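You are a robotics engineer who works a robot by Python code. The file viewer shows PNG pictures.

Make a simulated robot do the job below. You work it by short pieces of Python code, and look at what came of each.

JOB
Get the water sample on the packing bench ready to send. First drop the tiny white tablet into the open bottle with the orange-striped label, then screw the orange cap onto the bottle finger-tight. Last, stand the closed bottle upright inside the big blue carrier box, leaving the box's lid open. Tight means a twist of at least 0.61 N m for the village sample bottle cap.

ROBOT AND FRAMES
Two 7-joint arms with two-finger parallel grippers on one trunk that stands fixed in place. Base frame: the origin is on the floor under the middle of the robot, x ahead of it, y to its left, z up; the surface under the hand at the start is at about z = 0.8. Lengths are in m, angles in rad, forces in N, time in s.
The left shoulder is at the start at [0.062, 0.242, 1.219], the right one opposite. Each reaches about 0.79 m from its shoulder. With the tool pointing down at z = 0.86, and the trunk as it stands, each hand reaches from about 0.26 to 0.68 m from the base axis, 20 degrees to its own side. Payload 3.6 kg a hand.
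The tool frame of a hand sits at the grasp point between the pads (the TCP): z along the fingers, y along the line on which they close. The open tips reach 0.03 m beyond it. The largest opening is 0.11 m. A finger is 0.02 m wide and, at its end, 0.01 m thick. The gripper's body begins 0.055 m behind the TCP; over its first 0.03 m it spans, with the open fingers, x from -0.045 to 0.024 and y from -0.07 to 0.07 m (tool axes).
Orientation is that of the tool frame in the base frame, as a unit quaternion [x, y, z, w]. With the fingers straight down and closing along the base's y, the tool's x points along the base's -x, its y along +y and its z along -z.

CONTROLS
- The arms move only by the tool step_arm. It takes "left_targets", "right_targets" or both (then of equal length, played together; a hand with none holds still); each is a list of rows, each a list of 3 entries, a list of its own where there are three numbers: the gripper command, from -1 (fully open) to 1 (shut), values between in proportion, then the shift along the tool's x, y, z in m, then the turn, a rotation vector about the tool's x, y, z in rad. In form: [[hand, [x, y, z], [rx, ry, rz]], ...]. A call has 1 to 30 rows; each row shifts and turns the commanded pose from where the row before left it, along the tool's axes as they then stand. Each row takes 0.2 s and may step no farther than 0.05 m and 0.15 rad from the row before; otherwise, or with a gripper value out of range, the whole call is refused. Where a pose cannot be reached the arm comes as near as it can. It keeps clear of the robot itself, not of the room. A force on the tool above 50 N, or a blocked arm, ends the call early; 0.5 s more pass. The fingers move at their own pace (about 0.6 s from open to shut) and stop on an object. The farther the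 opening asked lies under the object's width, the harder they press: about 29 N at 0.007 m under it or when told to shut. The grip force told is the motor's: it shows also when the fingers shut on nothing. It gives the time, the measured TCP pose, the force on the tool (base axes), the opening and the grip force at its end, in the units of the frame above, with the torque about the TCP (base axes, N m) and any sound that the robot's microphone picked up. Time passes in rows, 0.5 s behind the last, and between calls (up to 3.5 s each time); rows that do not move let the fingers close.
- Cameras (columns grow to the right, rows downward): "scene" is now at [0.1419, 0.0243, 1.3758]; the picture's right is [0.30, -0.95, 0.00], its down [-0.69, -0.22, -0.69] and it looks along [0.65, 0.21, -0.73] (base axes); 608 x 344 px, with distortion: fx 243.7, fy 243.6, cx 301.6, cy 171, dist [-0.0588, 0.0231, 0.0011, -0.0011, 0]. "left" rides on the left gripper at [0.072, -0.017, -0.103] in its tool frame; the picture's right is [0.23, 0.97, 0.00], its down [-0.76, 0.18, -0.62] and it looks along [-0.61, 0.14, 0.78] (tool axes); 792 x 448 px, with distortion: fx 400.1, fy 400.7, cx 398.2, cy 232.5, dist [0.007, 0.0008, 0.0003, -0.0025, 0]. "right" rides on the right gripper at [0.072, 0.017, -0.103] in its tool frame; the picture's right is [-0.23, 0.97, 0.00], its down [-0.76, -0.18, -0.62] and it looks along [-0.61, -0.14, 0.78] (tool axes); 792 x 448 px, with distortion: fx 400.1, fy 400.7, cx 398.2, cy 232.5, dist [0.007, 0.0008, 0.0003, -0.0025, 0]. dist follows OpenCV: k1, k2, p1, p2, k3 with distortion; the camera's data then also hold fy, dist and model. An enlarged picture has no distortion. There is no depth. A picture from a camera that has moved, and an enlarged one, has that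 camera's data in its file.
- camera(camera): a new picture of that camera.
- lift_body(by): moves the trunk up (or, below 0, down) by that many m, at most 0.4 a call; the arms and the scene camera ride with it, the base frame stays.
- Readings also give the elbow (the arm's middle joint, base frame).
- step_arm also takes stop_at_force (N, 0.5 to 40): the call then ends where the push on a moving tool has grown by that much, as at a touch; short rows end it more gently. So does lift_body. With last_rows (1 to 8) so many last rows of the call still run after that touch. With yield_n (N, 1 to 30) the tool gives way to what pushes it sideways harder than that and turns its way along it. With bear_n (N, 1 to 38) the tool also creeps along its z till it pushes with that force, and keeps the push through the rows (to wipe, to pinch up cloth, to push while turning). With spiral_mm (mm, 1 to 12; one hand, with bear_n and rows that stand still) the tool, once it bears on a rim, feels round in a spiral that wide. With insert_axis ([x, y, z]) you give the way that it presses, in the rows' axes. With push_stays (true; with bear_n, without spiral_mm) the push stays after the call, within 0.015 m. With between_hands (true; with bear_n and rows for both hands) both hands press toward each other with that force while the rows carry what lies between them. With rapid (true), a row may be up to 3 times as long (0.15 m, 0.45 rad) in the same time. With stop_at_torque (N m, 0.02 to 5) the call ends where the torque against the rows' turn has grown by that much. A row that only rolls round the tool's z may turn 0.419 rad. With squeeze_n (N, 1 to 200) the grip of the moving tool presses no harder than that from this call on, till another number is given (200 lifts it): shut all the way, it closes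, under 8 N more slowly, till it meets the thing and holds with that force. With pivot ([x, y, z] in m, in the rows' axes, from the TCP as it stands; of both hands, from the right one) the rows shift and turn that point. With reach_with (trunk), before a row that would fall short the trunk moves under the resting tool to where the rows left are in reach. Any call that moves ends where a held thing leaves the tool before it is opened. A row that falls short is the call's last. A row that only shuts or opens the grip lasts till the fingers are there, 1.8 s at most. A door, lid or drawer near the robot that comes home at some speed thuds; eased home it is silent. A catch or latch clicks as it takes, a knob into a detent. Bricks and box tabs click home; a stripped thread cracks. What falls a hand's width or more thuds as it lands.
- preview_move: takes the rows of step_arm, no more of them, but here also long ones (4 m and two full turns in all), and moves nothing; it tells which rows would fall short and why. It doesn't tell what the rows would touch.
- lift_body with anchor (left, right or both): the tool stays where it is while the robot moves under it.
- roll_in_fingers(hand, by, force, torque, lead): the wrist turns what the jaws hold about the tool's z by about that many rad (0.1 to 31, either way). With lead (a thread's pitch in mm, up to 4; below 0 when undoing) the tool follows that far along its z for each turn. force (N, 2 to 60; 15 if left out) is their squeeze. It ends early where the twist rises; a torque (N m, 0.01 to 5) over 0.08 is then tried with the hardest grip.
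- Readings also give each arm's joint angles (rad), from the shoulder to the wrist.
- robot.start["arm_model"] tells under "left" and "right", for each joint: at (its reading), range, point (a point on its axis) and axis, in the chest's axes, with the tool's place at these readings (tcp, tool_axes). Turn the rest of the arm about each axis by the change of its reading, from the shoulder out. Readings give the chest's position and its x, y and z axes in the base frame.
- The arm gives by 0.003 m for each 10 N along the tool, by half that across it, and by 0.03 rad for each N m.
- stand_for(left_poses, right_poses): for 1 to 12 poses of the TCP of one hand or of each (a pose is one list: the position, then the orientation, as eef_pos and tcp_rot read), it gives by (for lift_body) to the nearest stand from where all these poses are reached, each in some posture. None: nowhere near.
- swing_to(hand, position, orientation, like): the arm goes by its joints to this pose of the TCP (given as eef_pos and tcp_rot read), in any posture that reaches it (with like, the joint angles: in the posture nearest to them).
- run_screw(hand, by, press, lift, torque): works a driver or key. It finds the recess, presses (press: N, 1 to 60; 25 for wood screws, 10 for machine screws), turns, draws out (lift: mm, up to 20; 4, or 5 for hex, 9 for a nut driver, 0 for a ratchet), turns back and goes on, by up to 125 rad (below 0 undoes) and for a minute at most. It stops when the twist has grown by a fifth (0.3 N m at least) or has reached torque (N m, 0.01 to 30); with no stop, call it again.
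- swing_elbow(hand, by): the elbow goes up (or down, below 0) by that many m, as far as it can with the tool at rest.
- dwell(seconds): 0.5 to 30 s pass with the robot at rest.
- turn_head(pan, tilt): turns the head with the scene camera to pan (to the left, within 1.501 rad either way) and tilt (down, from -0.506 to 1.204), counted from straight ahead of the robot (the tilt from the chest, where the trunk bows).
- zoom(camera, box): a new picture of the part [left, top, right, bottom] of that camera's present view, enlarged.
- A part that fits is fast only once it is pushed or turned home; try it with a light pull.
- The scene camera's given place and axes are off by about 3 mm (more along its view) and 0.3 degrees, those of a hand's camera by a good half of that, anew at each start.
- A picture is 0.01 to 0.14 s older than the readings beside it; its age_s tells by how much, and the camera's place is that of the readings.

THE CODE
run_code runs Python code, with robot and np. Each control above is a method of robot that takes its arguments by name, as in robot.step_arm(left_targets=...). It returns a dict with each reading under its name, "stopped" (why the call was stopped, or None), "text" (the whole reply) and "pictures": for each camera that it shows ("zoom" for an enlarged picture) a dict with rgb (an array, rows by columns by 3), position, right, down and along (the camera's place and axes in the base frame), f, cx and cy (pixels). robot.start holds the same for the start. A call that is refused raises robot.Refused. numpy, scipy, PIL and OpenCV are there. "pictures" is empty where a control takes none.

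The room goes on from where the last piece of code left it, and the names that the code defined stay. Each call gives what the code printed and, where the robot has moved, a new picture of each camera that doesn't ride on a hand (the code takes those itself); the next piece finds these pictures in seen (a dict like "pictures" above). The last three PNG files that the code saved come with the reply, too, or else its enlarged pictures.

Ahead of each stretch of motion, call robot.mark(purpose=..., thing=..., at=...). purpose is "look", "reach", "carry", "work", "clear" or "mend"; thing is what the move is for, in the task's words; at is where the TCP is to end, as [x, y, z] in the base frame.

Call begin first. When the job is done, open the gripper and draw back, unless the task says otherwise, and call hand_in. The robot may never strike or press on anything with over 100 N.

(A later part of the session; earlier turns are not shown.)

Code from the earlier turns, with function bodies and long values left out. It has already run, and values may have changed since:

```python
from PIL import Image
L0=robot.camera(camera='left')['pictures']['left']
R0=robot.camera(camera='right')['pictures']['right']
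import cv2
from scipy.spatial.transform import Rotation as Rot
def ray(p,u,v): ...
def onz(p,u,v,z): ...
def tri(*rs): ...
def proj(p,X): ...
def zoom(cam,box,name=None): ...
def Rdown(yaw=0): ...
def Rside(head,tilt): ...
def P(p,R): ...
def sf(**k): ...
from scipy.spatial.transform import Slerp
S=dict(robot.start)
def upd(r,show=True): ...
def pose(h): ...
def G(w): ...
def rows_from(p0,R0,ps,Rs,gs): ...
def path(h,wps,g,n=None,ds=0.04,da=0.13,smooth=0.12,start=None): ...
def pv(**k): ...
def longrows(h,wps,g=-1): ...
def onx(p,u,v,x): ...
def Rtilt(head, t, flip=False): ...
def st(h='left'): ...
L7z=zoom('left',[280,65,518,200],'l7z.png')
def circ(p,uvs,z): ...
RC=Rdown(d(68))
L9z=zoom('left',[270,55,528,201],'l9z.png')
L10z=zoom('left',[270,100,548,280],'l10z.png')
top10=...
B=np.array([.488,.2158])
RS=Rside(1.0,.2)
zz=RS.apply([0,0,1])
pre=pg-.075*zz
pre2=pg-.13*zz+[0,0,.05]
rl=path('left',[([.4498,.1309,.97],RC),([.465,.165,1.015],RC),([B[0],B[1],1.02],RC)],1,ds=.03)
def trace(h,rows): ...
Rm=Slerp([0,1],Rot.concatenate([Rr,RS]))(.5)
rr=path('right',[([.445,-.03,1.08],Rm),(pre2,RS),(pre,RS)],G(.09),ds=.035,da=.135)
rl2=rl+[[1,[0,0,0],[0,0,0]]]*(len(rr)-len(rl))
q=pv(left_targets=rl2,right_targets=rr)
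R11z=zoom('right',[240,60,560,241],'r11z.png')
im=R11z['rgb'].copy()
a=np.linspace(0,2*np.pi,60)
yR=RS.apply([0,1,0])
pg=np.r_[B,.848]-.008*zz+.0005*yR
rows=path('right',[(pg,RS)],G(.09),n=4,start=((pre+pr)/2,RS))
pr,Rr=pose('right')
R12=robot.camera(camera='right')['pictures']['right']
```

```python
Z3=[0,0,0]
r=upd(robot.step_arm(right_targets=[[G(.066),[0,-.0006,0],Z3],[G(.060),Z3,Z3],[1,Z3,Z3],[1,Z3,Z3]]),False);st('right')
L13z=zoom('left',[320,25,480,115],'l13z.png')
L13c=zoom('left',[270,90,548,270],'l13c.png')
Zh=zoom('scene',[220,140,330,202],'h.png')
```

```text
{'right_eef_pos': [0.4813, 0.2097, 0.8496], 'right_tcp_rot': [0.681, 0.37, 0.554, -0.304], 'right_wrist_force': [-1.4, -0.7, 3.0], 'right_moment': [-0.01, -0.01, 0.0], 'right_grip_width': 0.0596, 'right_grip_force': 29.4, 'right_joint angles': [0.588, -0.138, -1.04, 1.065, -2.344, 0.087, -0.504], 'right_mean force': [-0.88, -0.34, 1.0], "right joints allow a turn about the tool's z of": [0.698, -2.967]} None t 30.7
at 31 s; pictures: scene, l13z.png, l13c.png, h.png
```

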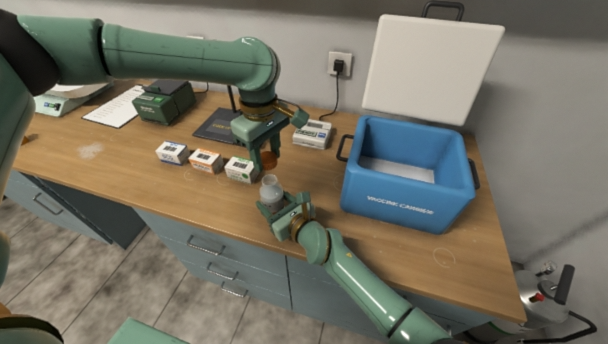

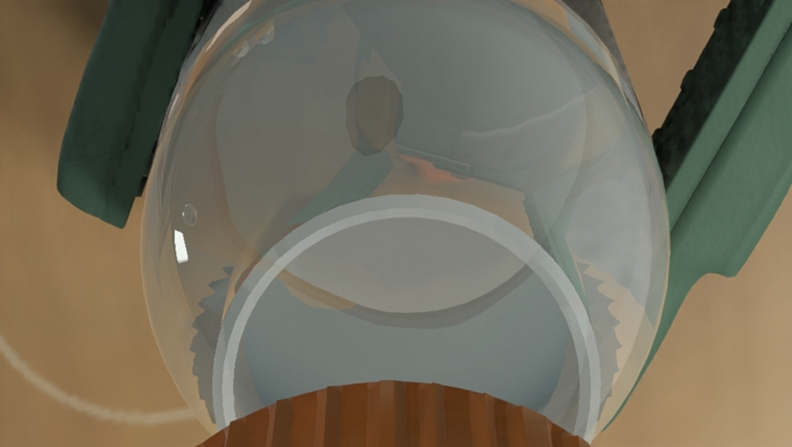

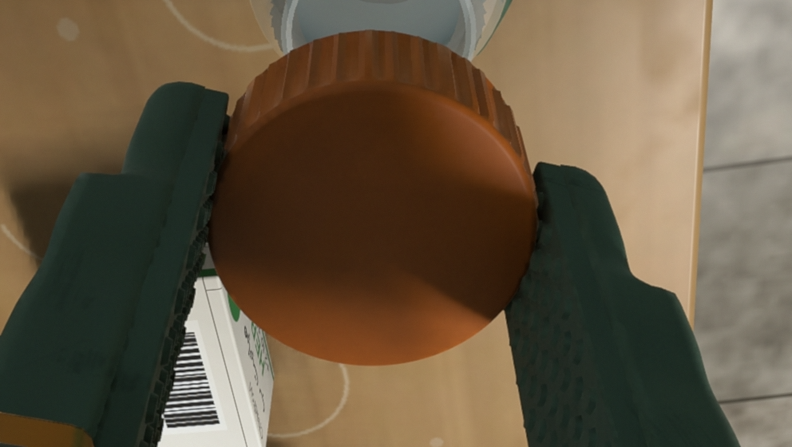

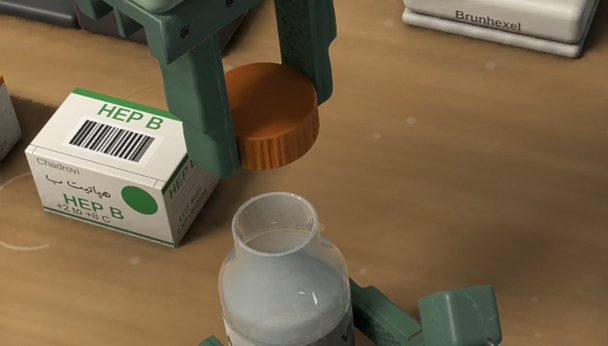

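```python
pl,Rl=pose('left')
rim13=[(212,395),(218,340),(240,288),(278,240),(335,205),(405,194),(470,204),(530,238),(572,288),(594,340),(601,395)]
top13=[(209,230),(218,175),(262,120),(310,91),(375,79),(440,91),(495,130),(530,180),(538,225),(520,290),(480,332),(430,357),(372,365),(310,355),(260,326),(225,285)]
cc=circ(L13c,top13,pl[2]-.0156);print('cap',cc,Rl.inv().apply(cc[:3]-pl))
for z in(.930,.932,.934):print(circ(L13z,rim13,z))
print('scene mouth',onz(Zh,275.5,224,.932),'cap',onz(Zh,268,100,pl[2]-.0156))
print(circ(Zh,[(226,72),(245,64),(268,62),(295,68),(312,83),(318,100),(310,121),(292,134),(268,139),(243,138)],pl[2]-.0156))
print(circ(Zh,[(232,226),(240,205),(275,192),(308,201),(319,222),(308,246),(275,256),(243,248)],.932))
```

```text
cap [0.4876 0.2176 1.0051 0.0233 0.0002] [-0.0006  0.0011  0.0156]
[0.4864 0.2176 0.93   0.0195 0.0001]
[0.4863 0.2169 0.932  0.0193 0.0001]
[0.4862 0.2161 0.934  0.0191 0.0001]
scene mouth [0.4883 0.2148 0.932 ] cap [0.4915 0.2119 1.0051]
[0.4907 0.2145 1.0051 0.0229 0.0006]
[0.4885 0.215  0.932  0.0192 0.0005]
at 31 s; pictures: none, as the robot has not moved
```

```python
def camM(p): return np.stack([p['right'],p['down'],p['along']],1)
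CT={}
for h,p in(('left',L0),('right',R0)):
    p0=np.array(robot.start[h+'_eef_pos']);R0_=Rot.from_quat(robot.start[h+'_tcp_rot'])
    CT[h]=(R0_.inv().apply(p['position']-p0),R0_.inv()*Rot.from_matrix(camM(p)))
print(CT['left'][0],CT['right'][0])
def toolpose(h,p=None):
    if p is None:p=robot.camera(camera=h)['pictures'][h]
    R=Rot.from_matrix(camM(p))*CT[h][1].inv()
    return p['position']-R.apply(CT[h][0]),R
for p,top in((L10z,top10),(L13c,top13)):
    pp,RR=toolpose('left',p);print(pp,RR.as_quat())
    X=circ(p,top,pp[2]-.0156);print(X,RR.inv().apply(X[:3]-pp))
print(toolpose('left',L9z),toolpose('left',L7z))
print(robot.camera(camera='left')['text'])
```

```text
[ 0.0731 -0.0164 -0.1035] [ 0.0732  0.0165 -0.1045]
[0.4499 0.1306 0.8316] [-0.5591  0.8291  0.0005  0.0008]
[0.4482 0.13   0.816  0.0231 0.0002] [0.0012 0.0014 0.0156]
[0.4892 0.2175 1.0219] [-0.5588  0.8293  0.0001  0.0009]
[0.4875 0.2168 1.0063 0.023  0.0002] [0.0012 0.0014 0.0156]
(array([0.4514, 0.1303, 0.8748]), Rotation.from_matrix(array([[-0.3767, -0.9264,  0.0001],
                            [-0.9264,  0.3767,  0.0023],
                            [-0.0021,  0.0007, -1.    ]]))) (array([0.4868, 0.216 , 0.9844]), Rotation.from_matrix(array([[-0.6436, -0.7654, -0.0023],
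                            [-0.7654,  0.6436, -0.0048],
                            [ 0.0052, -0.0013, -1.    ]])))
taken
at 31 s; pictures: none, as the robot has not moved
```

```python
robot.mark(purpose='carry',thing='orange cap',at=[.4871,.2163,.952])
r=upd(robot.step_arm(left_targets=path('left',[([.4871,.2163,.969],RC)],1,n=4)),False);st()
L14c=zoom('left',[250,30,548,260],'l14c.png');print(toolpose('left',L14c)[0])
Zh=zoom('scene',[235,150,315,195],'h.png')
```

```text
{'left_eef_pos': [0.4877, 0.2157, 0.9686], 'left_tcp_rot': [-0.559, 0.829, 0.0, 0.0], 'left_wrist_force': [0.6, -0.3, 0.3], 'left_moment': [0.04, 0.01, 0.01], 'left_grip_width': 0.0436, 'left_grip_force': 29.2, 'left_joint angles': [1.845, 0.728, -1.977, 1.751, 2.066, -1.489, 2.608], "left joints allow a turn about the tool's z of": [5.934, -0.698], 'left_mean force': [0.14, 0.25, 0.09]} None t 32.1
[0.4873 0.2166 0.9691]
at 32 s; pictures: scene, l14c.png, h.png
```

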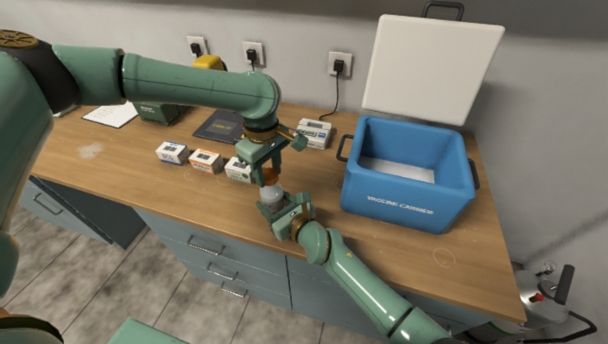

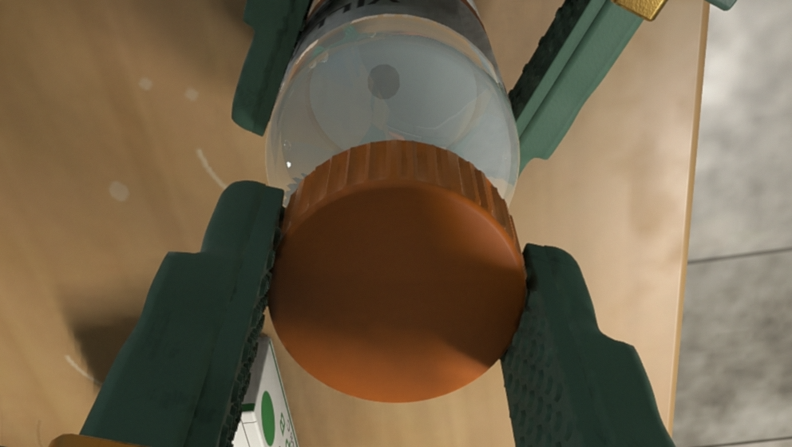

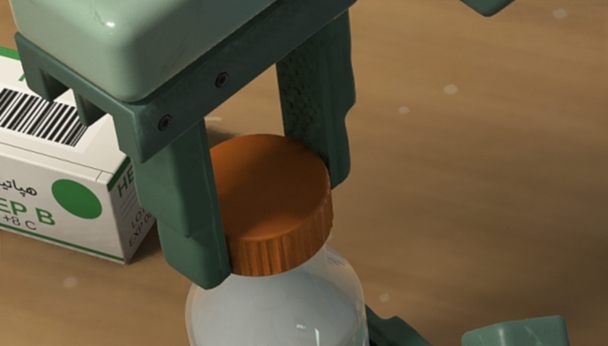

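```python
rows=[[1,[0,0,.0025],Z3]]*2+[[1,[0,0,.0017],Z3]]*11
r=upd(robot.step_arm(left_targets=rows,stop_at_force=4),False);st();st('right')
L15c=zoom('left',[250,30,548,260],'l15c.png');print(toolpose('left',L15c)[0])
Zh=zoom('scene',[235,155,315,200],'h.png')
```

```text
{'left_eef_pos': [0.4869, 0.2169, 0.9639], 'left_tcp_rot': [-0.559, 0.829, 0.0, 0.0], 'left_wrist_force': [0.1, 1.0, 0.4], 'left_moment': [-0.02, -0.01, 0.0], 'left_grip_width': 0.0436, 'left_grip_force': 28.9, 'left_joint angles': [1.833, 0.724, -1.979, 1.747, 2.053, -1.478, 2.606], "left joints allow a turn about the tool's z of": [5.934, -0.698], 'left_mean force': [0.14, 0.25, 0.09]} stopped in row 4 (left hand): the force on the tool changed by as much as was asked; the commanded pose now lies on the row's line, as far along as the tool got t 33.4
  >> stopped in row 4 (left hand): the force on the tool changed by as much as was asked; the commanded pose now lies on the row's line, as far along as the tool got
{'right_eef_pos': [0.4814, 0.2097, 0.8496], 'right_tcp_rot': [0.68, 0.371, 0.554, -0.305], 'right_wrist_force': [0.0, 0.0, 1.9], 'right_moment': [0.09, -0.01, 0.06], 'right_grip_width': 0.0593, 'right_grip_force': 29.6, 'right_joint angles': [0.588, -0.138, -1.042, 1.065, -2.344, 0.087, -0.504], 'right_mean force': [-0.88, -0.34, 1.0], "right joints allow a turn about the tool's z of": [0.698, -2.967]} stopped in row 4 (left hand): the force on the tool changed by as much as was asked; the commanded pose now lies on the row's line, as far along as the tool got t 33.4
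  >> stopped in row 4 (left hand): the force on the tool changed by as much as was asked; the commanded pose now lies on the row's line, as far along as the tool got
[0.4882 0.2169 0.963 ]
at 33 s; pictures: scene, l15c.png, h.png
```

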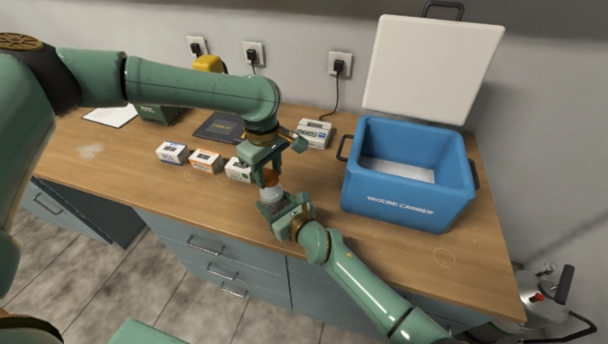

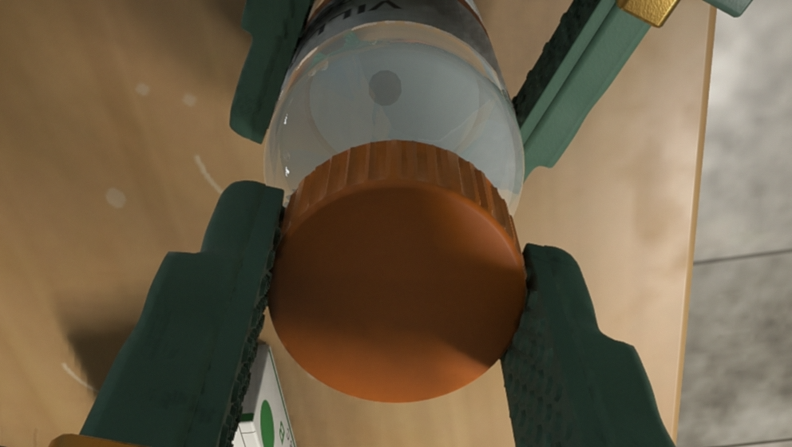

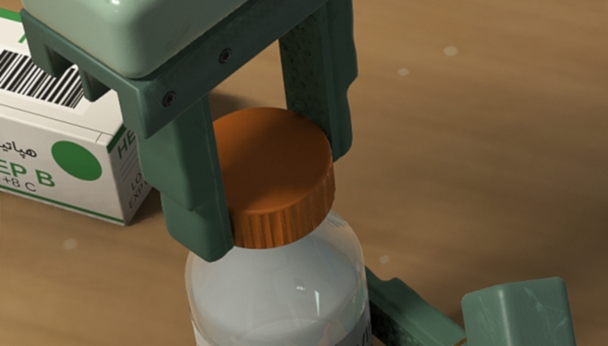

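```python
Lx=zoom('left',[290,25,510,149],'lx.png')
Zx=zoom('scene',[250,165,296,205],'zx.png')
pl,Rl=pose('left')
top15=[(271,283),(282,240),(310,207),(350,188),(400,182),(450,192),(495,225),(520,262),(526,290),(512,342),(480,377),(440,397),(398,402),(350,394),(310,368),(283,330)]
cc=circ(L15c,top15,pl[2]-.0156);print(cc)
def lateral(p,uv1,uv2,X):
    # vertical cylinder seen between two outline points: signed offset of its axis from X (to picture right), radius
    o,d1=ray(p,*uv1);o,d2=ray(p,*uv2)
    a1=np.arctan2(d1[1],d1[0]);a2=np.arctan2(d2[1],d2[0]);am=(a1+a2)/2
    v=np.array(X[:2])-o[:2];D=np.linalg.norm(v)
    return D*(np.arctan2(v[1],v[0])-am),D*np.sin(abs(a1-a2)/2),np.array([np.sin(am),-np.cos(am)])
print(lateral(L15c,(300,28),(497,30),cc))
print(lateral(L15c,(289,200),(512,215),cc))
```

```text
[0.4863 0.2158 0.9483 0.0226 0.0004]
(np.float64(-0.0007702226189604064), np.float64(0.0323007664664227), array([ 0.9913, -0.1312]))
(np.float64(-0.00022305657175730522), np.float64(0.02287093060217466), array([ 0.9903, -0.1386]))
at 33 s; pictures: lx.png, zx.png
```

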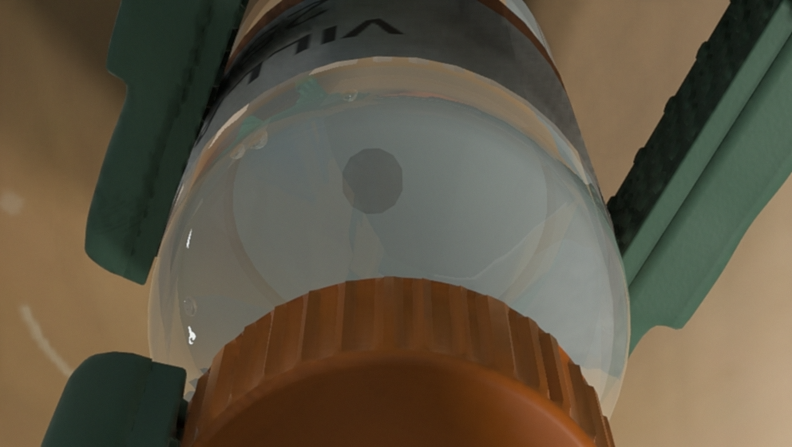

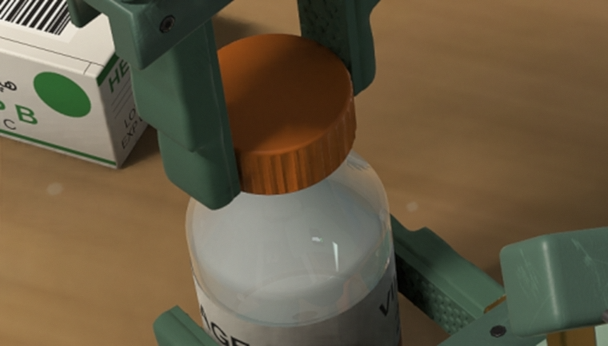

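```python
print('L body',lateral(Lx,(185,175),(597,175),cc))
print('L cap',lateral(Lx,(190,400),(608,420),cc))
X=onz(Zx,280,93,.9483)
capx=[(226,51),(245,39),(280,33),(315,41),(343,64),(354,93),(347,121),(322,143),(285,153),(245,149)]
for z in(.946,.9483,.950):print(circ(Zx,capx,z))
print('cap bottom',circ(Zx,[(241,190),(265,194),(290,193),(320,183),(344,163),(356,135)],.9313))
c2=circ(Zx,capx,.9483)
print('S body',lateral(Zx,(187,240),(391,225),c2))
print('S body low',lateral(Zx,(196,305),(401,320),c2))
print('old mouth',lateral(Zx,(187,240),(391,225),[.4885,.215]))
```

```text
L body (np.float64(0.0002949564729726927), np.float64(0.030474281706671852), array([ 0.9894, -0.1456]))
L cap (np.float64(-8.707523124554154e-05), np.float64(0.022958869254637446), array([ 0.9901, -0.1404]))
[0.4907 0.2144 0.946  0.0224 0.0007]
[0.4888 0.2134 0.9483 0.0223 0.0007]
[0.4875 0.2127 0.95   0.0222 0.0007]
cap bottom [0.4883 0.2137 0.9313 0.0218 0.0001]
S body (np.float64(-0.0013293163695084172), np.float64(0.02993089955114943), array([ 0.4811, -0.8767]))
S body low (np.float64(-0.0016913891586133607), np.float64(0.03079531842230297), array([ 0.4819, -0.8762]))
old mouth (np.float64(0.00023291640560910135), np.float64(0.029965419914869357), array([ 0.4811, -0.8767]))
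at 33 s; pictures: none, as the robot has not moved
```

```python
dl=[float(v) for v in RC.inv().apply([.0005,.0014,0])]
rows=[[1,dl,Z3]]+[[1,[0,0,.0015],Z3]]*12
r=upd(robot.step_arm(left_targets=rows,stop_at_force=5),False);st();st('right')
L16c=zoom('left',[250,30,548,260],'l16c.png');print(toolpose('left',L16c)[0])
Zx=zoom('scene',[250,165,296,205],'zx.png')
```

```text
{'left_eef_pos': [0.4877, 0.2171, 0.9527], 'left_tcp_rot': [-0.559, 0.829, 0.0, -0.001], 'left_wrist_force': [-1.3, 0.5, 2.9], 'left_moment': [-0.05, 0.05, 0.02], 'left_grip_width': 0.0436, 'left_grip_force': 29.3, 'left_joint angles': [1.806, 0.721, -1.981, 1.735, 2.026, -1.459, 2.595], "left joints allow a turn about the tool's z of": [5.76, -0.698], 'left_mean force': [0.14, 0.25, 0.09]} stopped in row 12 (left hand): the force on the tool changed by as much as was asked; the commanded pose now lies on the row's line, as far along as the tool got t 36.4
  >> stopped in row 12 (left hand): the force on the tool changed by as much as was asked; the commanded pose now lies on the row's line, as far along as the tool got
{'right_eef_pos': [0.4812, 0.2099, 0.8495], 'right_tcp_rot': [0.679, 0.37, 0.555, -0.307], 'right_wrist_force': [-0.5, 0.0, 2.4], 'right_moment': [0.06, 0.01, 0.02], 'right_grip_width': 0.0593, 'right_grip_force': 28.8, 'right_joint angles': [0.592, -0.136, -1.047, 1.063, -2.337, 0.079, -0.501], 'right_mean force': [-0.88, -0.34, 1.0], "right joints allow a turn about the tool's z of": [0.698, -2.967]} stopped in row 12 (left hand): the force on the tool changed by as much as was asked; the commanded pose now lies on the row's line, as far along as the tool got t 36.4
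  >> stopped in row 12 (left hand): the force on the tool changed by as much as was asked; the commanded pose now lies on the row's line, as far along as the tool got
[0.4894 0.2177 0.9534]
at 36 s; pictures: scene, l16c.png, zx.png
```

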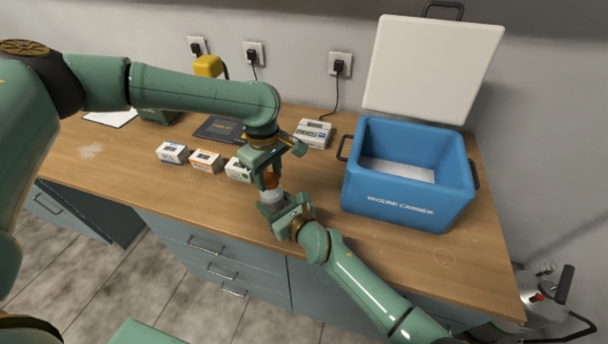

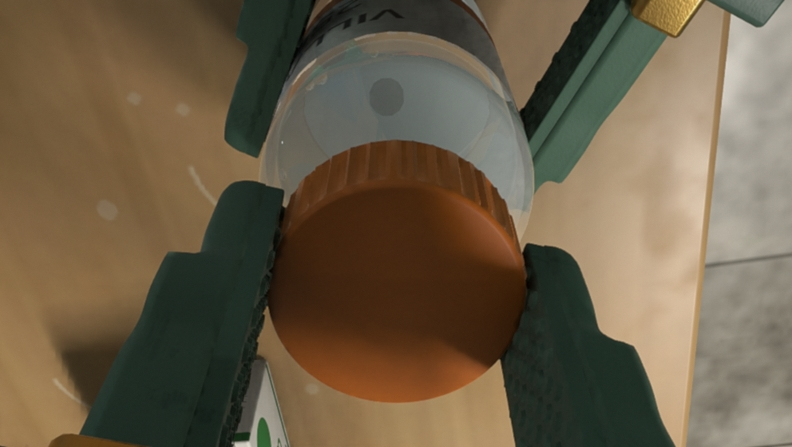

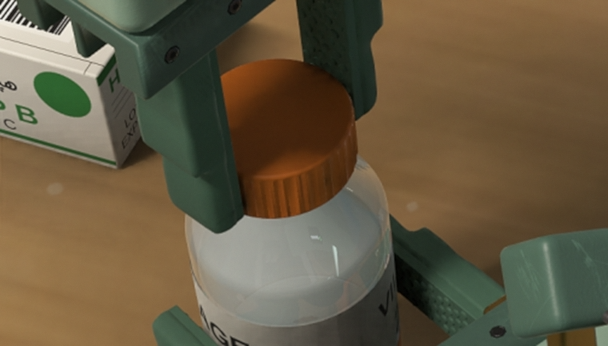

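```python
rows=[[1,Z3,[0,0,a]] for a in [.15,.25]+[.3]*9+[.2]*2+[.14]*13]
print(sum(x[2][2] for x in rows))
q=pv(left_targets=rows)
if 'every row' in q['text']:
    robot.mark(purpose='work',thing='orange cap',at=[.4877,.2171,.95])
    r=upd(robot.step_arm(left_targets=rows,bear_n=5,stop_at_torque=.25));
    L17c=zoom('left',[250,30,548,260],'l17c.png');print(toolpose('left',L17c)[0])
    R17=robot.camera(camera='right')['pictures']['right'];Image.fromarray(R17['rgb']).save('r17.png')
    Zx=zoom('scene',[250,165,296,205],'zx.png')
```

```text
5.32
every row is in reach
t: 41.0
left_eef_pos: [0.4871, 0.2168, 0.9495]
left_tcp_rot: [1.0, -0.02, -0.002, 0.0]
left_wrist_force: [-1.4, -1.0, 1.6]
left_moment: [0.02, 0.0, -0.45]
left_grip_width: 0.0436
left_grip_force: 28.5
left_joint angles: [1.389, 0.761, -1.415, 1.733, 1.957, -1.885, -1.623]
left_elbow: [0.2978, 0.4347, 1.1522]
right_eef_pos: [0.4811, 0.21, 0.8496]
right_tcp_rot: [0.679, 0.372, 0.553, -0.307]
right_wrist_force: [1.7, 1.2, 0.5]
right_moment: [0.06, 0.05, 0.45]
right_grip_width: 0.0597
right_grip_force: 28.9
right_joint angles: [0.6, -0.133, -1.059, 1.065, -2.327, 0.08, -0.497]
right_elbow: [0.2156, -0.1748, 0.9584]
left joints allow a turn about the tool's z of: [1.571, -5.061]
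trunk travel left (down, up): [-0.335, 0.428]
chest position: [0.0426, 0.001, 1.2213]
chest axes: [[0.993, 0.0, -0.118], [0.0, 1.0, -0.0001], [0.118, 0.0001, 0.993]]
head pan, tilt: [0.305, 0.815]
stopped in row 21 (left hand): the torque grew by the amount asked; the commanded pose is now the measured one
[0.4869 0.2181 0.9495]
at 41 s; pictures: scene, l17c.png, r17.png, zx.png
```

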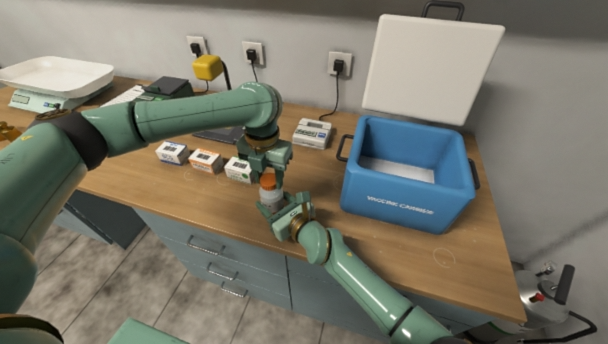

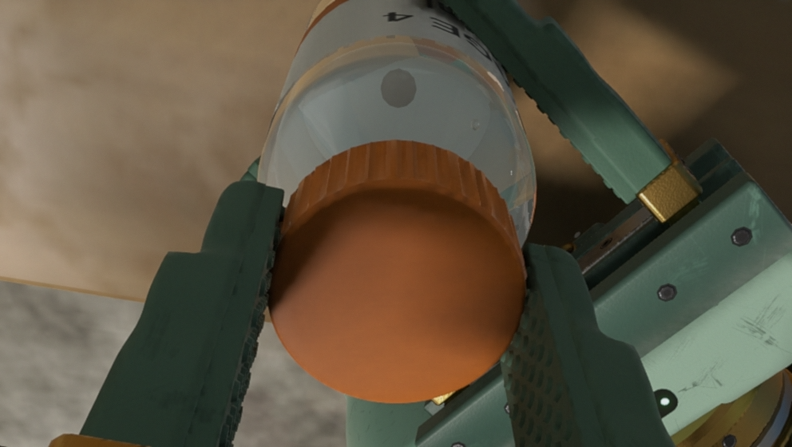

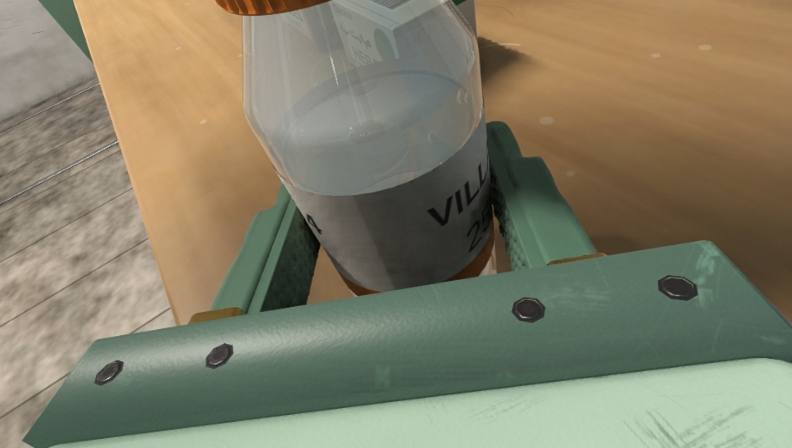

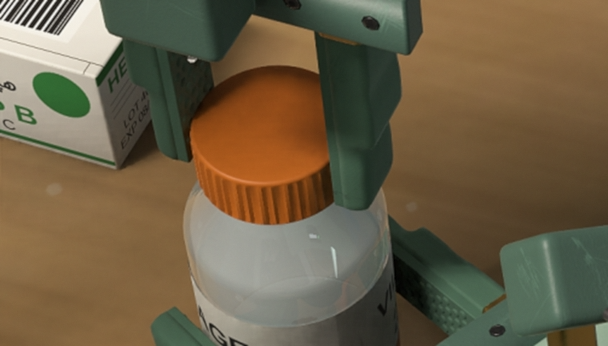

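```python
def yaw(h='left'):
    x=-pose(h)[1].apply([1,0,0]);return np.degrees(np.arctan2(x[1],x[0]))
print(yaw())
r=upd(robot.step_arm(left_targets=[[1,Z3,[0,0,.02]]]*3,stop_at_torque=1.1),False)
print(yaw(),S['left_moment'],S['right_moment'],S['left_wrist_force'],S['left_eef_pos'],S['stopped'])
```

```text
177.70846516361794
176.10137732672897 [0.02, -0.03, 0.33] [0.03, 0.03, -0.25] [-0.3, -1.0, 1.4] [0.4876, 0.2181, 0.9502] None
at 42 s; pictures: scene
```

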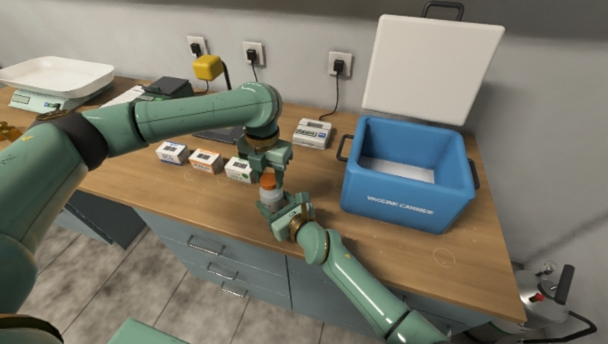

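```python
r=upd(robot.step_arm(left_targets=[[1,Z3,[0,0,.015]]]*25,stop_at_torque=.42),False)
print(yaw(),S['left_moment'],S['right_moment'],S['left_wrist_force'],S['left_eef_pos'],S['stopped']);st()
L18c=zoom('left',[250,30,548,260],'l18c.png')
R18=robot.camera(camera='right')['pictures']['right'];Image.fromarray(R18['rgb']).save('r18.png')
```

```text
169.44507523559042 [-0.01, 0.0, 0.03] [-0.07, 0.03, -0.06] [0.3, -0.9, 1.8] [0.4878, 0.2176, 0.9501] stopped in row 9 (left hand): the torque grew by the amount asked; the commanded pose is now the measured one
{'left_eef_pos': [0.4878, 0.2176, 0.9501], 'left_tcp_rot': [0.996, -0.092, 0.001, -0.001], 'left_wrist_force': [0.3, -0.9, 1.8], 'left_moment': [-0.01, 0.0, 0.03], 'left_grip_width': 0.0436, 'left_grip_force': 29.1, 'left_joint angles': [1.377, 0.757, -1.398, 1.731, 1.948, -1.899, -1.763], "left joints allow a turn about the tool's z of": [1.396, -5.061], 'left_mean force': [0.14, 0.25, 0.09]} stopped in row 9 (left hand): the torque grew by the amount asked; the commanded pose is now the measured one t 46.4
  >> stopped in row 9 (left hand): the torque grew by the amount asked; the commanded pose is now the measured one
at 46 s; pictures: scene, l18c.png, r18.png
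```

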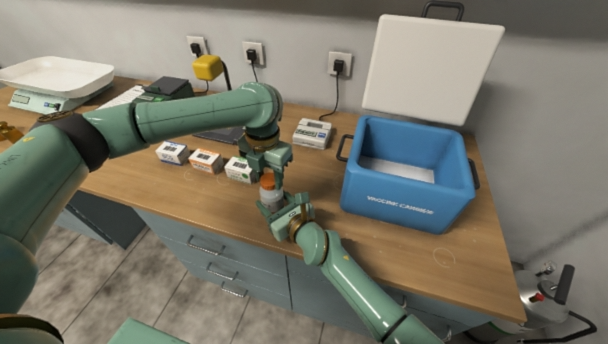

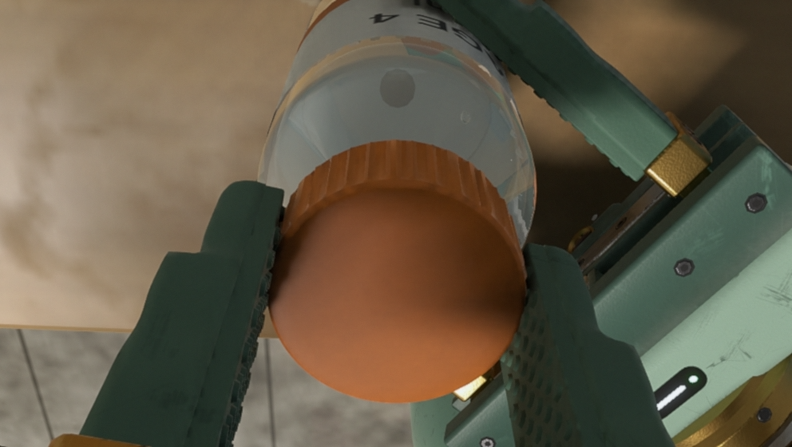

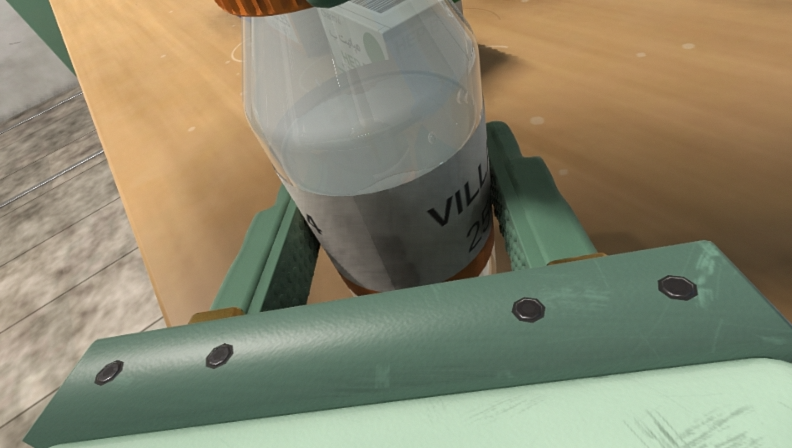

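```python
r=upd(robot.step_arm(left_targets=[[1,Z3,[0,0,.013]]]*25,stop_at_torque=.72),False)
print(yaw(),S['left_moment'],S['right_moment'],S['left_wrist_force'],S['left_eef_pos'],S['stopped']);st()
L19c=zoom('left',[250,30,548,260],'l19c.png')
R19=robot.camera(camera='right')['pictures']['right'];Image.fromarray(R19['rgb']).save('r19.png')
Zx=zoom('scene',[250,165,296,205],'zx.png')
```

```text
167.82587123999582 [-0.02, 0.02, 0.07] [-0.06, 0.07, -0.1] [0.6, 0.4, 1.4] [0.4896, 0.2168, 0.9498] stopped in row 5 (left hand): the torque grew by the amount asked; the commanded pose is now the measured one
{'left_eef_pos': [0.4896, 0.2168, 0.9498], 'left_tcp_rot': [0.994, -0.106, 0.001, -0.001], 'left_wrist_force': [0.6, 0.4, 1.4], 'left_moment': [-0.02, 0.02, 0.07], 'left_grip_width': 0.0436, 'left_grip_force': 28.8, 'left_joint angles': [1.374, 0.756, -1.395, 1.728, 1.948, -1.901, -1.791], "left joints allow a turn about the tool's z of": [1.222, -5.236], 'left_mean force': [0.14, 0.25, 0.09]} stopped in row 5 (left hand): the torque grew by the amount asked; the commanded pose is now the measured one t 48.1
  >> stopped in row 5 (left hand): the torque grew by the amount asked; the commanded pose is now the measured one
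at 48 s; pictures: scene, l19c.png, r19.png, zx.png
```

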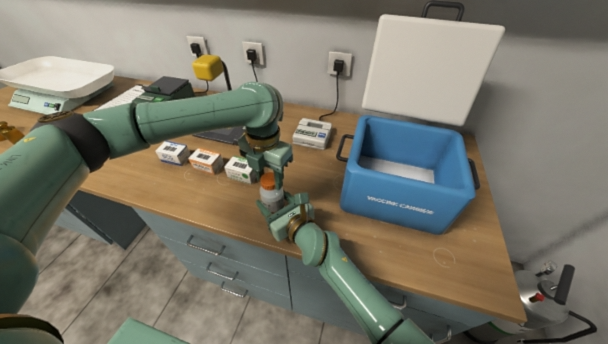

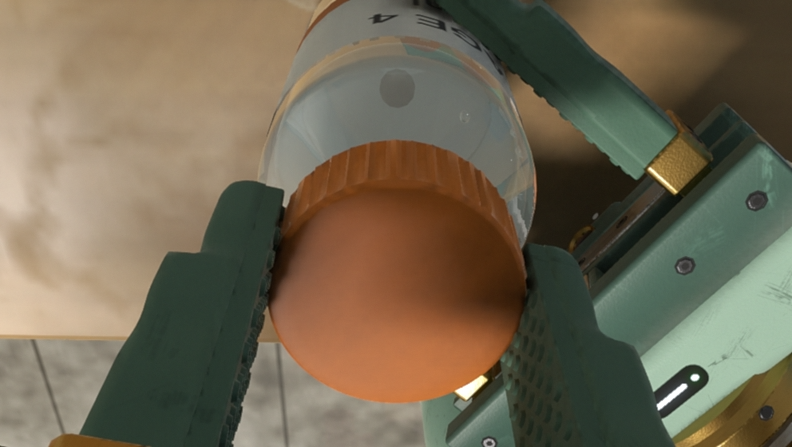

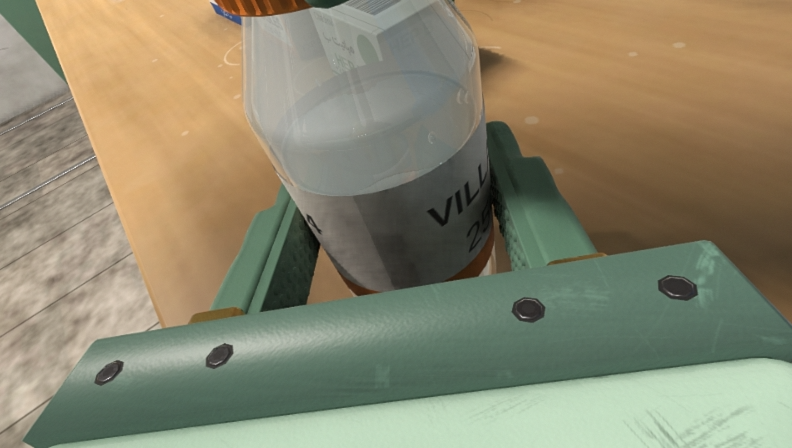

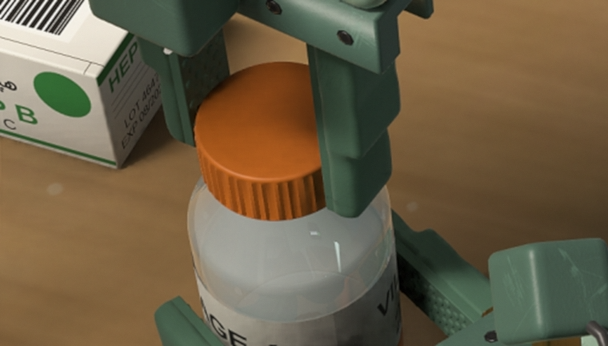

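```python
r=upd(robot.step_arm(left_targets=[[1,Z3,[0,0,.015]]]*4,stop_at_torque=1.0),False)
print(yaw(),S['left_moment'],S['right_moment'],S['left_wrist_force'],S['left_eef_pos'],S['stopped']);st();st('right')
```

```text
166.67431345447534 [-0.03, -0.01, 0.01] [0.1, 0.03, 0.01] [1.3, -1.6, -1.0] [0.4897, 0.2141, 0.9488] stopped in row 4 (right hand): the arm was blocked (upper arm on the robot's body); the commanded pose is now the measured one
{'left_eef_pos': [0.4897, 0.2141, 0.9488], 'left_tcp_rot': [0.993, -0.116, 0.005, 0.001], 'left_wrist_force': [1.3, -1.6, -1.0], 'left_moment': [-0.03, -0.01, 0.01], 'left_grip_width': 0.0436, 'left_grip_force': 29.1, 'left_joint angles': [1.37, 0.754, -1.388, 1.728, 1.939, -1.895, -1.813], "left joints allow a turn about the tool's z of": [1.222, -5.236], 'left_mean force': [0.14, 0.25, 0.09]} stopped in row 4 (right hand): the arm was blocked (upper arm on the robot's body); the commanded pose is now the measured one t 49.6
  >> the right upper arm leant on something, up to 84 N
  >> hardest press of base, trunk or arm so far: 77 N
  >> stops so far: 1
  >> stopped in row 4 (right hand): the arm was blocked (upper arm on the robot's body); the commanded pose is now the measured one
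{'right_eef_pos': [0.4862, 0.2076, 0.8493], 'right_tcp_rot': [0.691, 0.347, 0.568, -0.281], 'right_wrist_force': [-1.1, 3.2, 3.7], 'right_moment': [0.1, 0.03, 0.01], 'right_grip_width': 0.0594, 'right_grip_force': 28.8, 'right_joint angles': [0.485, -0.208, -0.878, 1.073, -2.491, 0.127, -0.574], 'right_mean force': [-0.88, -0.34, 1.0], "right joints allow a turn about the tool's z of": [0.698, -2.967]} stopped in row 4 (right hand): the arm was blocked (upper arm on the robot's body); the commanded pose is now the measured one t 49.6
  >> the right upper arm leant on something, up to 84 N
  >> hardest press of base, trunk or arm so far: 77 N
  >> stops so far: 1
  >> stopped in row 4 (right hand): the arm was blocked (upper arm on the robot's body); the commanded pose is now the measured one
at 50 s; hardest press of base, trunk or arm so far: 77 N; pictures: scene
```

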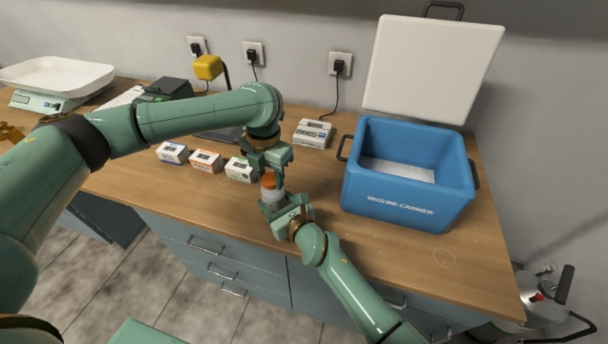

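```python
print(S['text'])
hd=[]
for p in(R17,R18,R19,None):
    pp,RR=toolpose('right',p);z_=RR.apply([0,0,1]);hd.append(np.arctan2(z_[1],z_[0]));print(pp,hd[-1])
print('twist from deflection',-np.diff(hd)/.03)
print([np.degrees(np.arctan2(*(-toolpose('left',p)[1].apply([1,0,0]))[[1,0]])) for p in(L17c,L18c,L19c,None)])
AM=robot.start['arm_model']
def fk(h,q):
    m=AM[h];pts=[np.array(p) for p in m['point']];ax=[np.array(a) for a in m['axis']]
    R=Rot.identity();t=np.zeros(3);out=[]
    for i in range(7):
        out.append(R.apply(pts[i])+t)
        Ri=Rot.from_rotvec(ax[i]/np.linalg.norm(ax[i])*(q[i]-m['at'][i]))
        t=R.apply(pts[i]-Ri.apply(pts[i]))+t;R=R*Ri
    C=np.array(S['chest axes']).T;c=np.array(S['chest position'])
    return c+C@(R.apply(m['tcp'])+t),Rot.from_matrix(C@R.as_matrix()@np.array(m['tool_axes']).T),[c+C@o for o in out]
for q in([0.363,0.038,-0.894,1.485,-2.567,0.309,-0.524],[0.6,-0.133,-1.059,1.065,-2.327,0.08,-0.497],S['right_joint angles']):
    a,b,o=fk('right',q);print(a,'elbow',o[3],'wrist',o[6])
pr,Rr=pose('right');zc=Rr.apply([0,0,1])
RP=Rside(1.0,.3)
wr=[(pr-.05*zc+[0.002,-.002,0],Rside(1.0,.25)),(np.array([.43,.09,.89]),RP),(np.array([.40,-.03,.92]),Rside(.9,.35))]
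rret=[[G(.1),Z3,Z3]]+path('right',wr,G(.1),ds=.03)
pv(right_targets=rret)
```

```text
t: 49.6
left_eef_pos: [0.4897, 0.2141, 0.9488]
left_tcp_rot: [0.993, -0.116, 0.005, 0.001]
left_wrist_force: [1.3, -1.6, -1.0]
left_moment: [-0.03, -0.01, 0.01]
left_grip_width: 0.0436
left_grip_force: 29.1
left_joint angles: [1.37, 0.754, -1.388, 1.728, 1.939, -1.895, -1.813]
left_elbow: [0.2999, 0.4329, 1.1468]
right_eef_pos: [0.4862, 0.2076, 0.8493]
right_tcp_rot: [0.691, 0.347, 0.568, -0.281]
right_wrist_force: [-1.1, 3.2, 3.7]
right_moment: [0.1, 0.03, 0.01]
right_grip_width: 0.0594
right_grip_force: 28.8
right_joint angles: [0.485, -0.208, -0.878, 1.073, -2.491, 0.127, -0.574]
right_elbow: [0.1898, -0.154, 0.9468]
left joints allow a turn about the tool's z of: [1.222, -5.236]
the right upper arm leant on something, up to 84 N
trunk travel left (down, up): [-0.335, 0.428]
chest position: [0.0425, 0.0011, 1.2214]
chest axes: [[0.993, 0.0001, -0.1179], [-0.0001, 1.0, -0.0001], [0.1179, 0.0001, 0.993]]
head pan, tilt: [0.305, 0.815]
hardest press of base, trunk or arm so far: 77 N
stops so far: 1
stopped in row 4 (right hand): the arm was blocked (upper arm on the robot's body); the commanded pose is now the measured one
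[0.483  0.2106 0.8472] 1.0053506058012995
[0.4829 0.2107 0.8474] 0.9685680215091338
[0.4836 0.2101 0.8482] 0.9450729208516319
[0.4875 0.2086 0.848 ] 0.9274096271276927
twist from deflection [1.2261 0.7832 0.5888]
[np.float64(177.48853089889948), np.float64(169.2346735507531), np.float64(167.64177981161916), np.float64(166.6529153025173)]
[0.444  0.146  0.8654] elbow [ 0.1554 -0.2299  0.9205] wrist [0.3724 0.0349 0.8925]
[0.482  0.2105 0.8509] elbow [ 0.2162 -0.1742  0.955 ] wrist [0.4113 0.0987 0.8776]
[0.4852 0.208  0.8492] elbow [ 0.187  -0.1544  0.9455] wrist [0.4057 0.1023 0.8759]
every row is in reach
at 50 s; hardest press of base, trunk or arm so far: 77 N; pictures: scene
```

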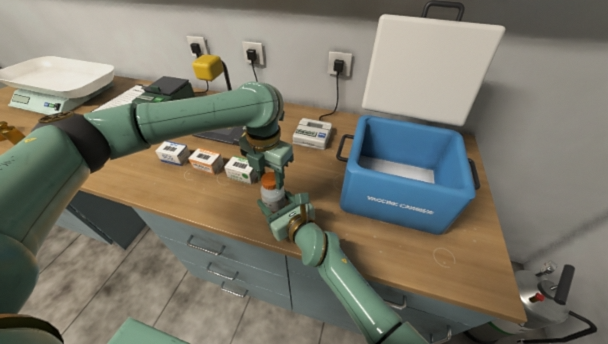

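```python
def ik(h,q,p,R,it=60):
    q=np.array(q,float);rg=np.array(AM[h]['range'])
    for _ in range(it):
        a,b,_o=fk(h,q);e=np.r_[p-a,.3*(R*b.inv()).as_rotvec()]
        if np.linalg.norm(e)<1e-4:break
        J=np.zeros((6,7))
        for i in range(7):
            q2=q.copy();q2[i]+=1e-5;a2,b2,_o=fk(h,q2);J[:,i]=np.r_[a2-a,.3*(b2*b.inv()).as_rotvec()]/1e-5
        q=np.clip(q+J.T@np.linalg.solve(J@J.T+4e-4*np.eye(6),e),rg[:,0],rg[:,1])
    return q,np.linalg.norm(e)
def sim(h,rows):
    q=np.array(S[h+'_joint angles']);p,R,_=fk(h,q)
    for g,dp,dr in rows:
        p=p+R.apply(dp);R=R*Rot.from_rotvec(dr);q,e=ik(h,q,p,R);o=fk(h,q)[2]
        print(p.round(3),q.round(2),'elbow',o[3].round(3),'wr',o[5].round(3),round(e,4))
sim('right',rret)
```

```text
[0.485 0.208 0.849] [ 0.48 -0.21 -0.88  1.07 -2.49  0.13 -0.57] elbow [ 0.187 -0.154  0.945] wr [0.373 0.059 0.887] 0.0
[0.475 0.193 0.853] [ 0.44 -0.16 -0.86  1.2  -2.54  0.22 -0.59] elbow [ 0.175 -0.17   0.936] wr [0.367 0.042 0.893] 0.0
[0.462 0.172 0.859] [ 0.4  -0.08 -0.85  1.35 -2.57  0.35 -0.6 ] elbow [ 0.167 -0.195  0.928] wr [0.361 0.017 0.905] 0.0001
[0.451 0.146 0.868] [ 0.35 -0.01 -0.82  1.5  -2.64  0.46 -0.59] elbow [ 0.152 -0.217  0.92 ] wr [ 0.352 -0.008  0.917] 0.0
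[0.441 0.121 0.878] [ 0.3   0.06 -0.79  1.64 -2.69  0.55 -0.57] elbow [ 0.139 -0.238  0.916] wr [ 0.342 -0.033  0.931] 0.0
[0.431 0.095 0.888] [ 0.27  0.13 -0.77  1.76 -2.72  0.62 -0.55] elbow [ 0.129 -0.261  0.914] wr [ 0.333 -0.058  0.943] 0.0
[0.424 0.067 0.896] [ 0.22  0.19 -0.74  1.87 -2.75  0.68 -0.53] elbow [ 0.116 -0.281  0.913] wr [ 0.323 -0.083  0.954] 0.0
[0.417 0.04  0.903] [ 0.18  0.25 -0.7   1.96 -2.77  0.72 -0.51] elbow [ 0.103 -0.301  0.915] wr [ 0.313 -0.108  0.963] 0.0
[0.41  0.012 0.91 ] [ 0.14  0.32 -0.65  2.05 -2.77  0.75 -0.49] elbow [ 0.091 -0.321  0.918] wr [ 0.303 -0.132  0.972] 0.0
[ 0.404 -0.012  0.916] [ 0.1   0.37 -0.61  2.12 -2.78  0.77 -0.47] elbow [ 0.079 -0.339  0.922] wr [ 0.294 -0.154  0.98 ] 0.0
[ 0.399 -0.03   0.92 ] [ 0.07  0.42 -0.58  2.17 -2.76  0.78 -0.46] elbow [ 0.072 -0.353  0.927] wr [ 0.289 -0.169  0.986] 0.0
at 50 s; hardest press of base, trunk or arm so far: 77 N; pictures: none, as the robot has not moved
```

```python
robot.mark(purpose='clear',thing='bottle with the orange-striped label',at=[.40,-.03,.92])
r=upd(robot.step_arm(right_targets=rret))
R20=robot.camera(camera='right')['pictures']['right'];Image.fromarray(R20['rgb']).save('r20.png')
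Zx=zoom('scene',[235,160,315,225],'zx.png')
```

```text
t: 53.6
left_eef_pos: [0.4902, 0.2164, 0.9496]
left_tcp_rot: [0.993, -0.116, 0.002, 0.0]
left_wrist_force: [0.1, -1.3, 2.1]
left_moment: [-0.05, -0.02, 0.01]
left_grip_width: 0.0436
left_grip_force: 28.8
left_joint angles: [1.372, 0.752, -1.393, 1.73, 1.943, -1.901, -1.806]
left_elbow: [0.2994, 0.4346, 1.1485]
right_eef_pos: [0.4027, -0.0221, 0.9195]
right_tcp_rot: [0.737, 0.359, 0.515, -0.25]
right_wrist_force: [-1.5, -0.2, 0.0]
right_moment: [-0.01, -0.01, 0.03]
right_grip_width: 0.0994
right_grip_force: 0.1
right_joint angles: [0.082, 0.394, -0.593, 2.149, -2.775, 0.782, -0.461]
right_elbow: [0.0772, -0.3457, 0.9247]
right joints allow a turn about the tool's z of: [1.396, -2.793]
the right upper arm leant on something, up to 46 N
trunk travel left (down, up): [-0.335, 0.428]
chest position: [0.0428, 0.0013, 1.2213]
chest axes: [[0.993, 0.0, -0.1182], [-0.0001, 1.0, -0.0004], [0.1182, 0.0004, 0.993]]
head pan, tilt: [0.305, 0.815]
hardest press of base, trunk or arm so far: 77 N
stops so far: 2
stopped in row 11 (right hand): the arm was blocked (forearm on something outside); the commanded pose is now the measured one
at 54 s; hardest press of base, trunk or arm so far: 77 N; pictures: scene, r20.png, zx.png
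```

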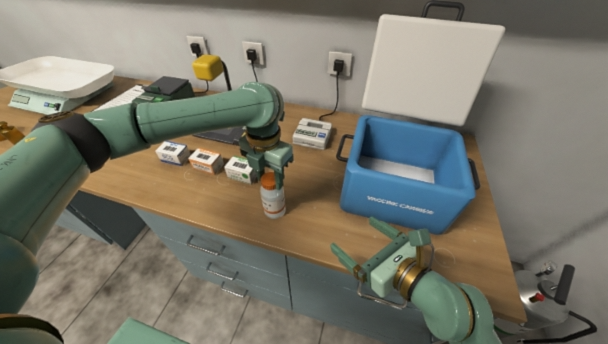

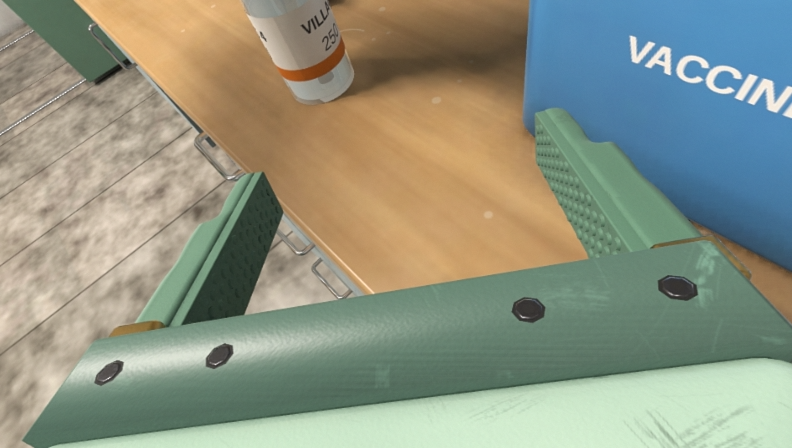

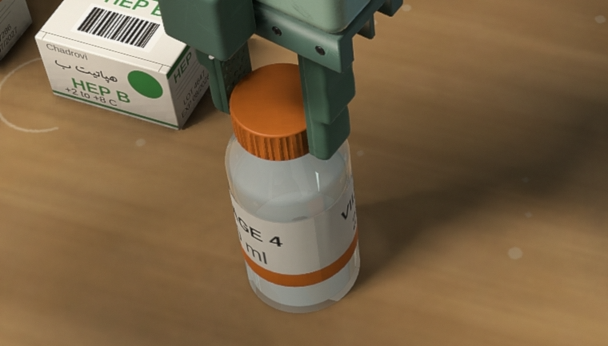

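```python
robot.mark(purpose='look',thing='what the right forearm touched',at=S['right_eef_pos'])
r=upd(robot.turn_head(pan=-1.25,tilt=0.85))
```

```text
t: 55.6
left_eef_pos: [0.4902, 0.2165, 0.9496]
left_tcp_rot: [0.993, -0.115, 0.003, 0.0]
left_wrist_force: [-0.1, 0.1, 1.5]
left_moment: [-0.08, 0.07, 0.01]
left_grip_width: 0.0436
left_grip_force: 28.6
left_joint angles: [1.372, 0.754, -1.393, 1.73, 1.943, -1.901, -1.806]
left_elbow: [0.2994, 0.4346, 1.1485]
right_eef_pos: [0.4028, -0.0222, 0.9193]
right_tcp_rot: [0.737, 0.358, 0.515, -0.249]
right_wrist_force: [-0.7, -0.2, 1.0]
right_moment: [-0.02, 0.01, -0.04]
right_grip_width: 0.0994
right_grip_force: 0.1
right_joint angles: [0.082, 0.396, -0.593, 2.149, -2.775, 0.782, -0.461]
right_elbow: [0.0772, -0.3457, 0.9247]
the right forearm leant on something, up to 6 N
trunk travel left (down, up): [-0.335, 0.428]
chest position: [0.0427, 0.0014, 1.2213]
chest axes: [[0.993, 0.0, -0.1182], [0.0, 1.0, -0.0004], [0.1182, 0.0004, 0.993]]
head pan, tilt: [-1.25, 0.848]
hardest press of base, trunk or arm so far: 77 N
stops so far: 2
at 56 s; hardest press of base, trunk or arm so far: 77 N; pictures: scene
```

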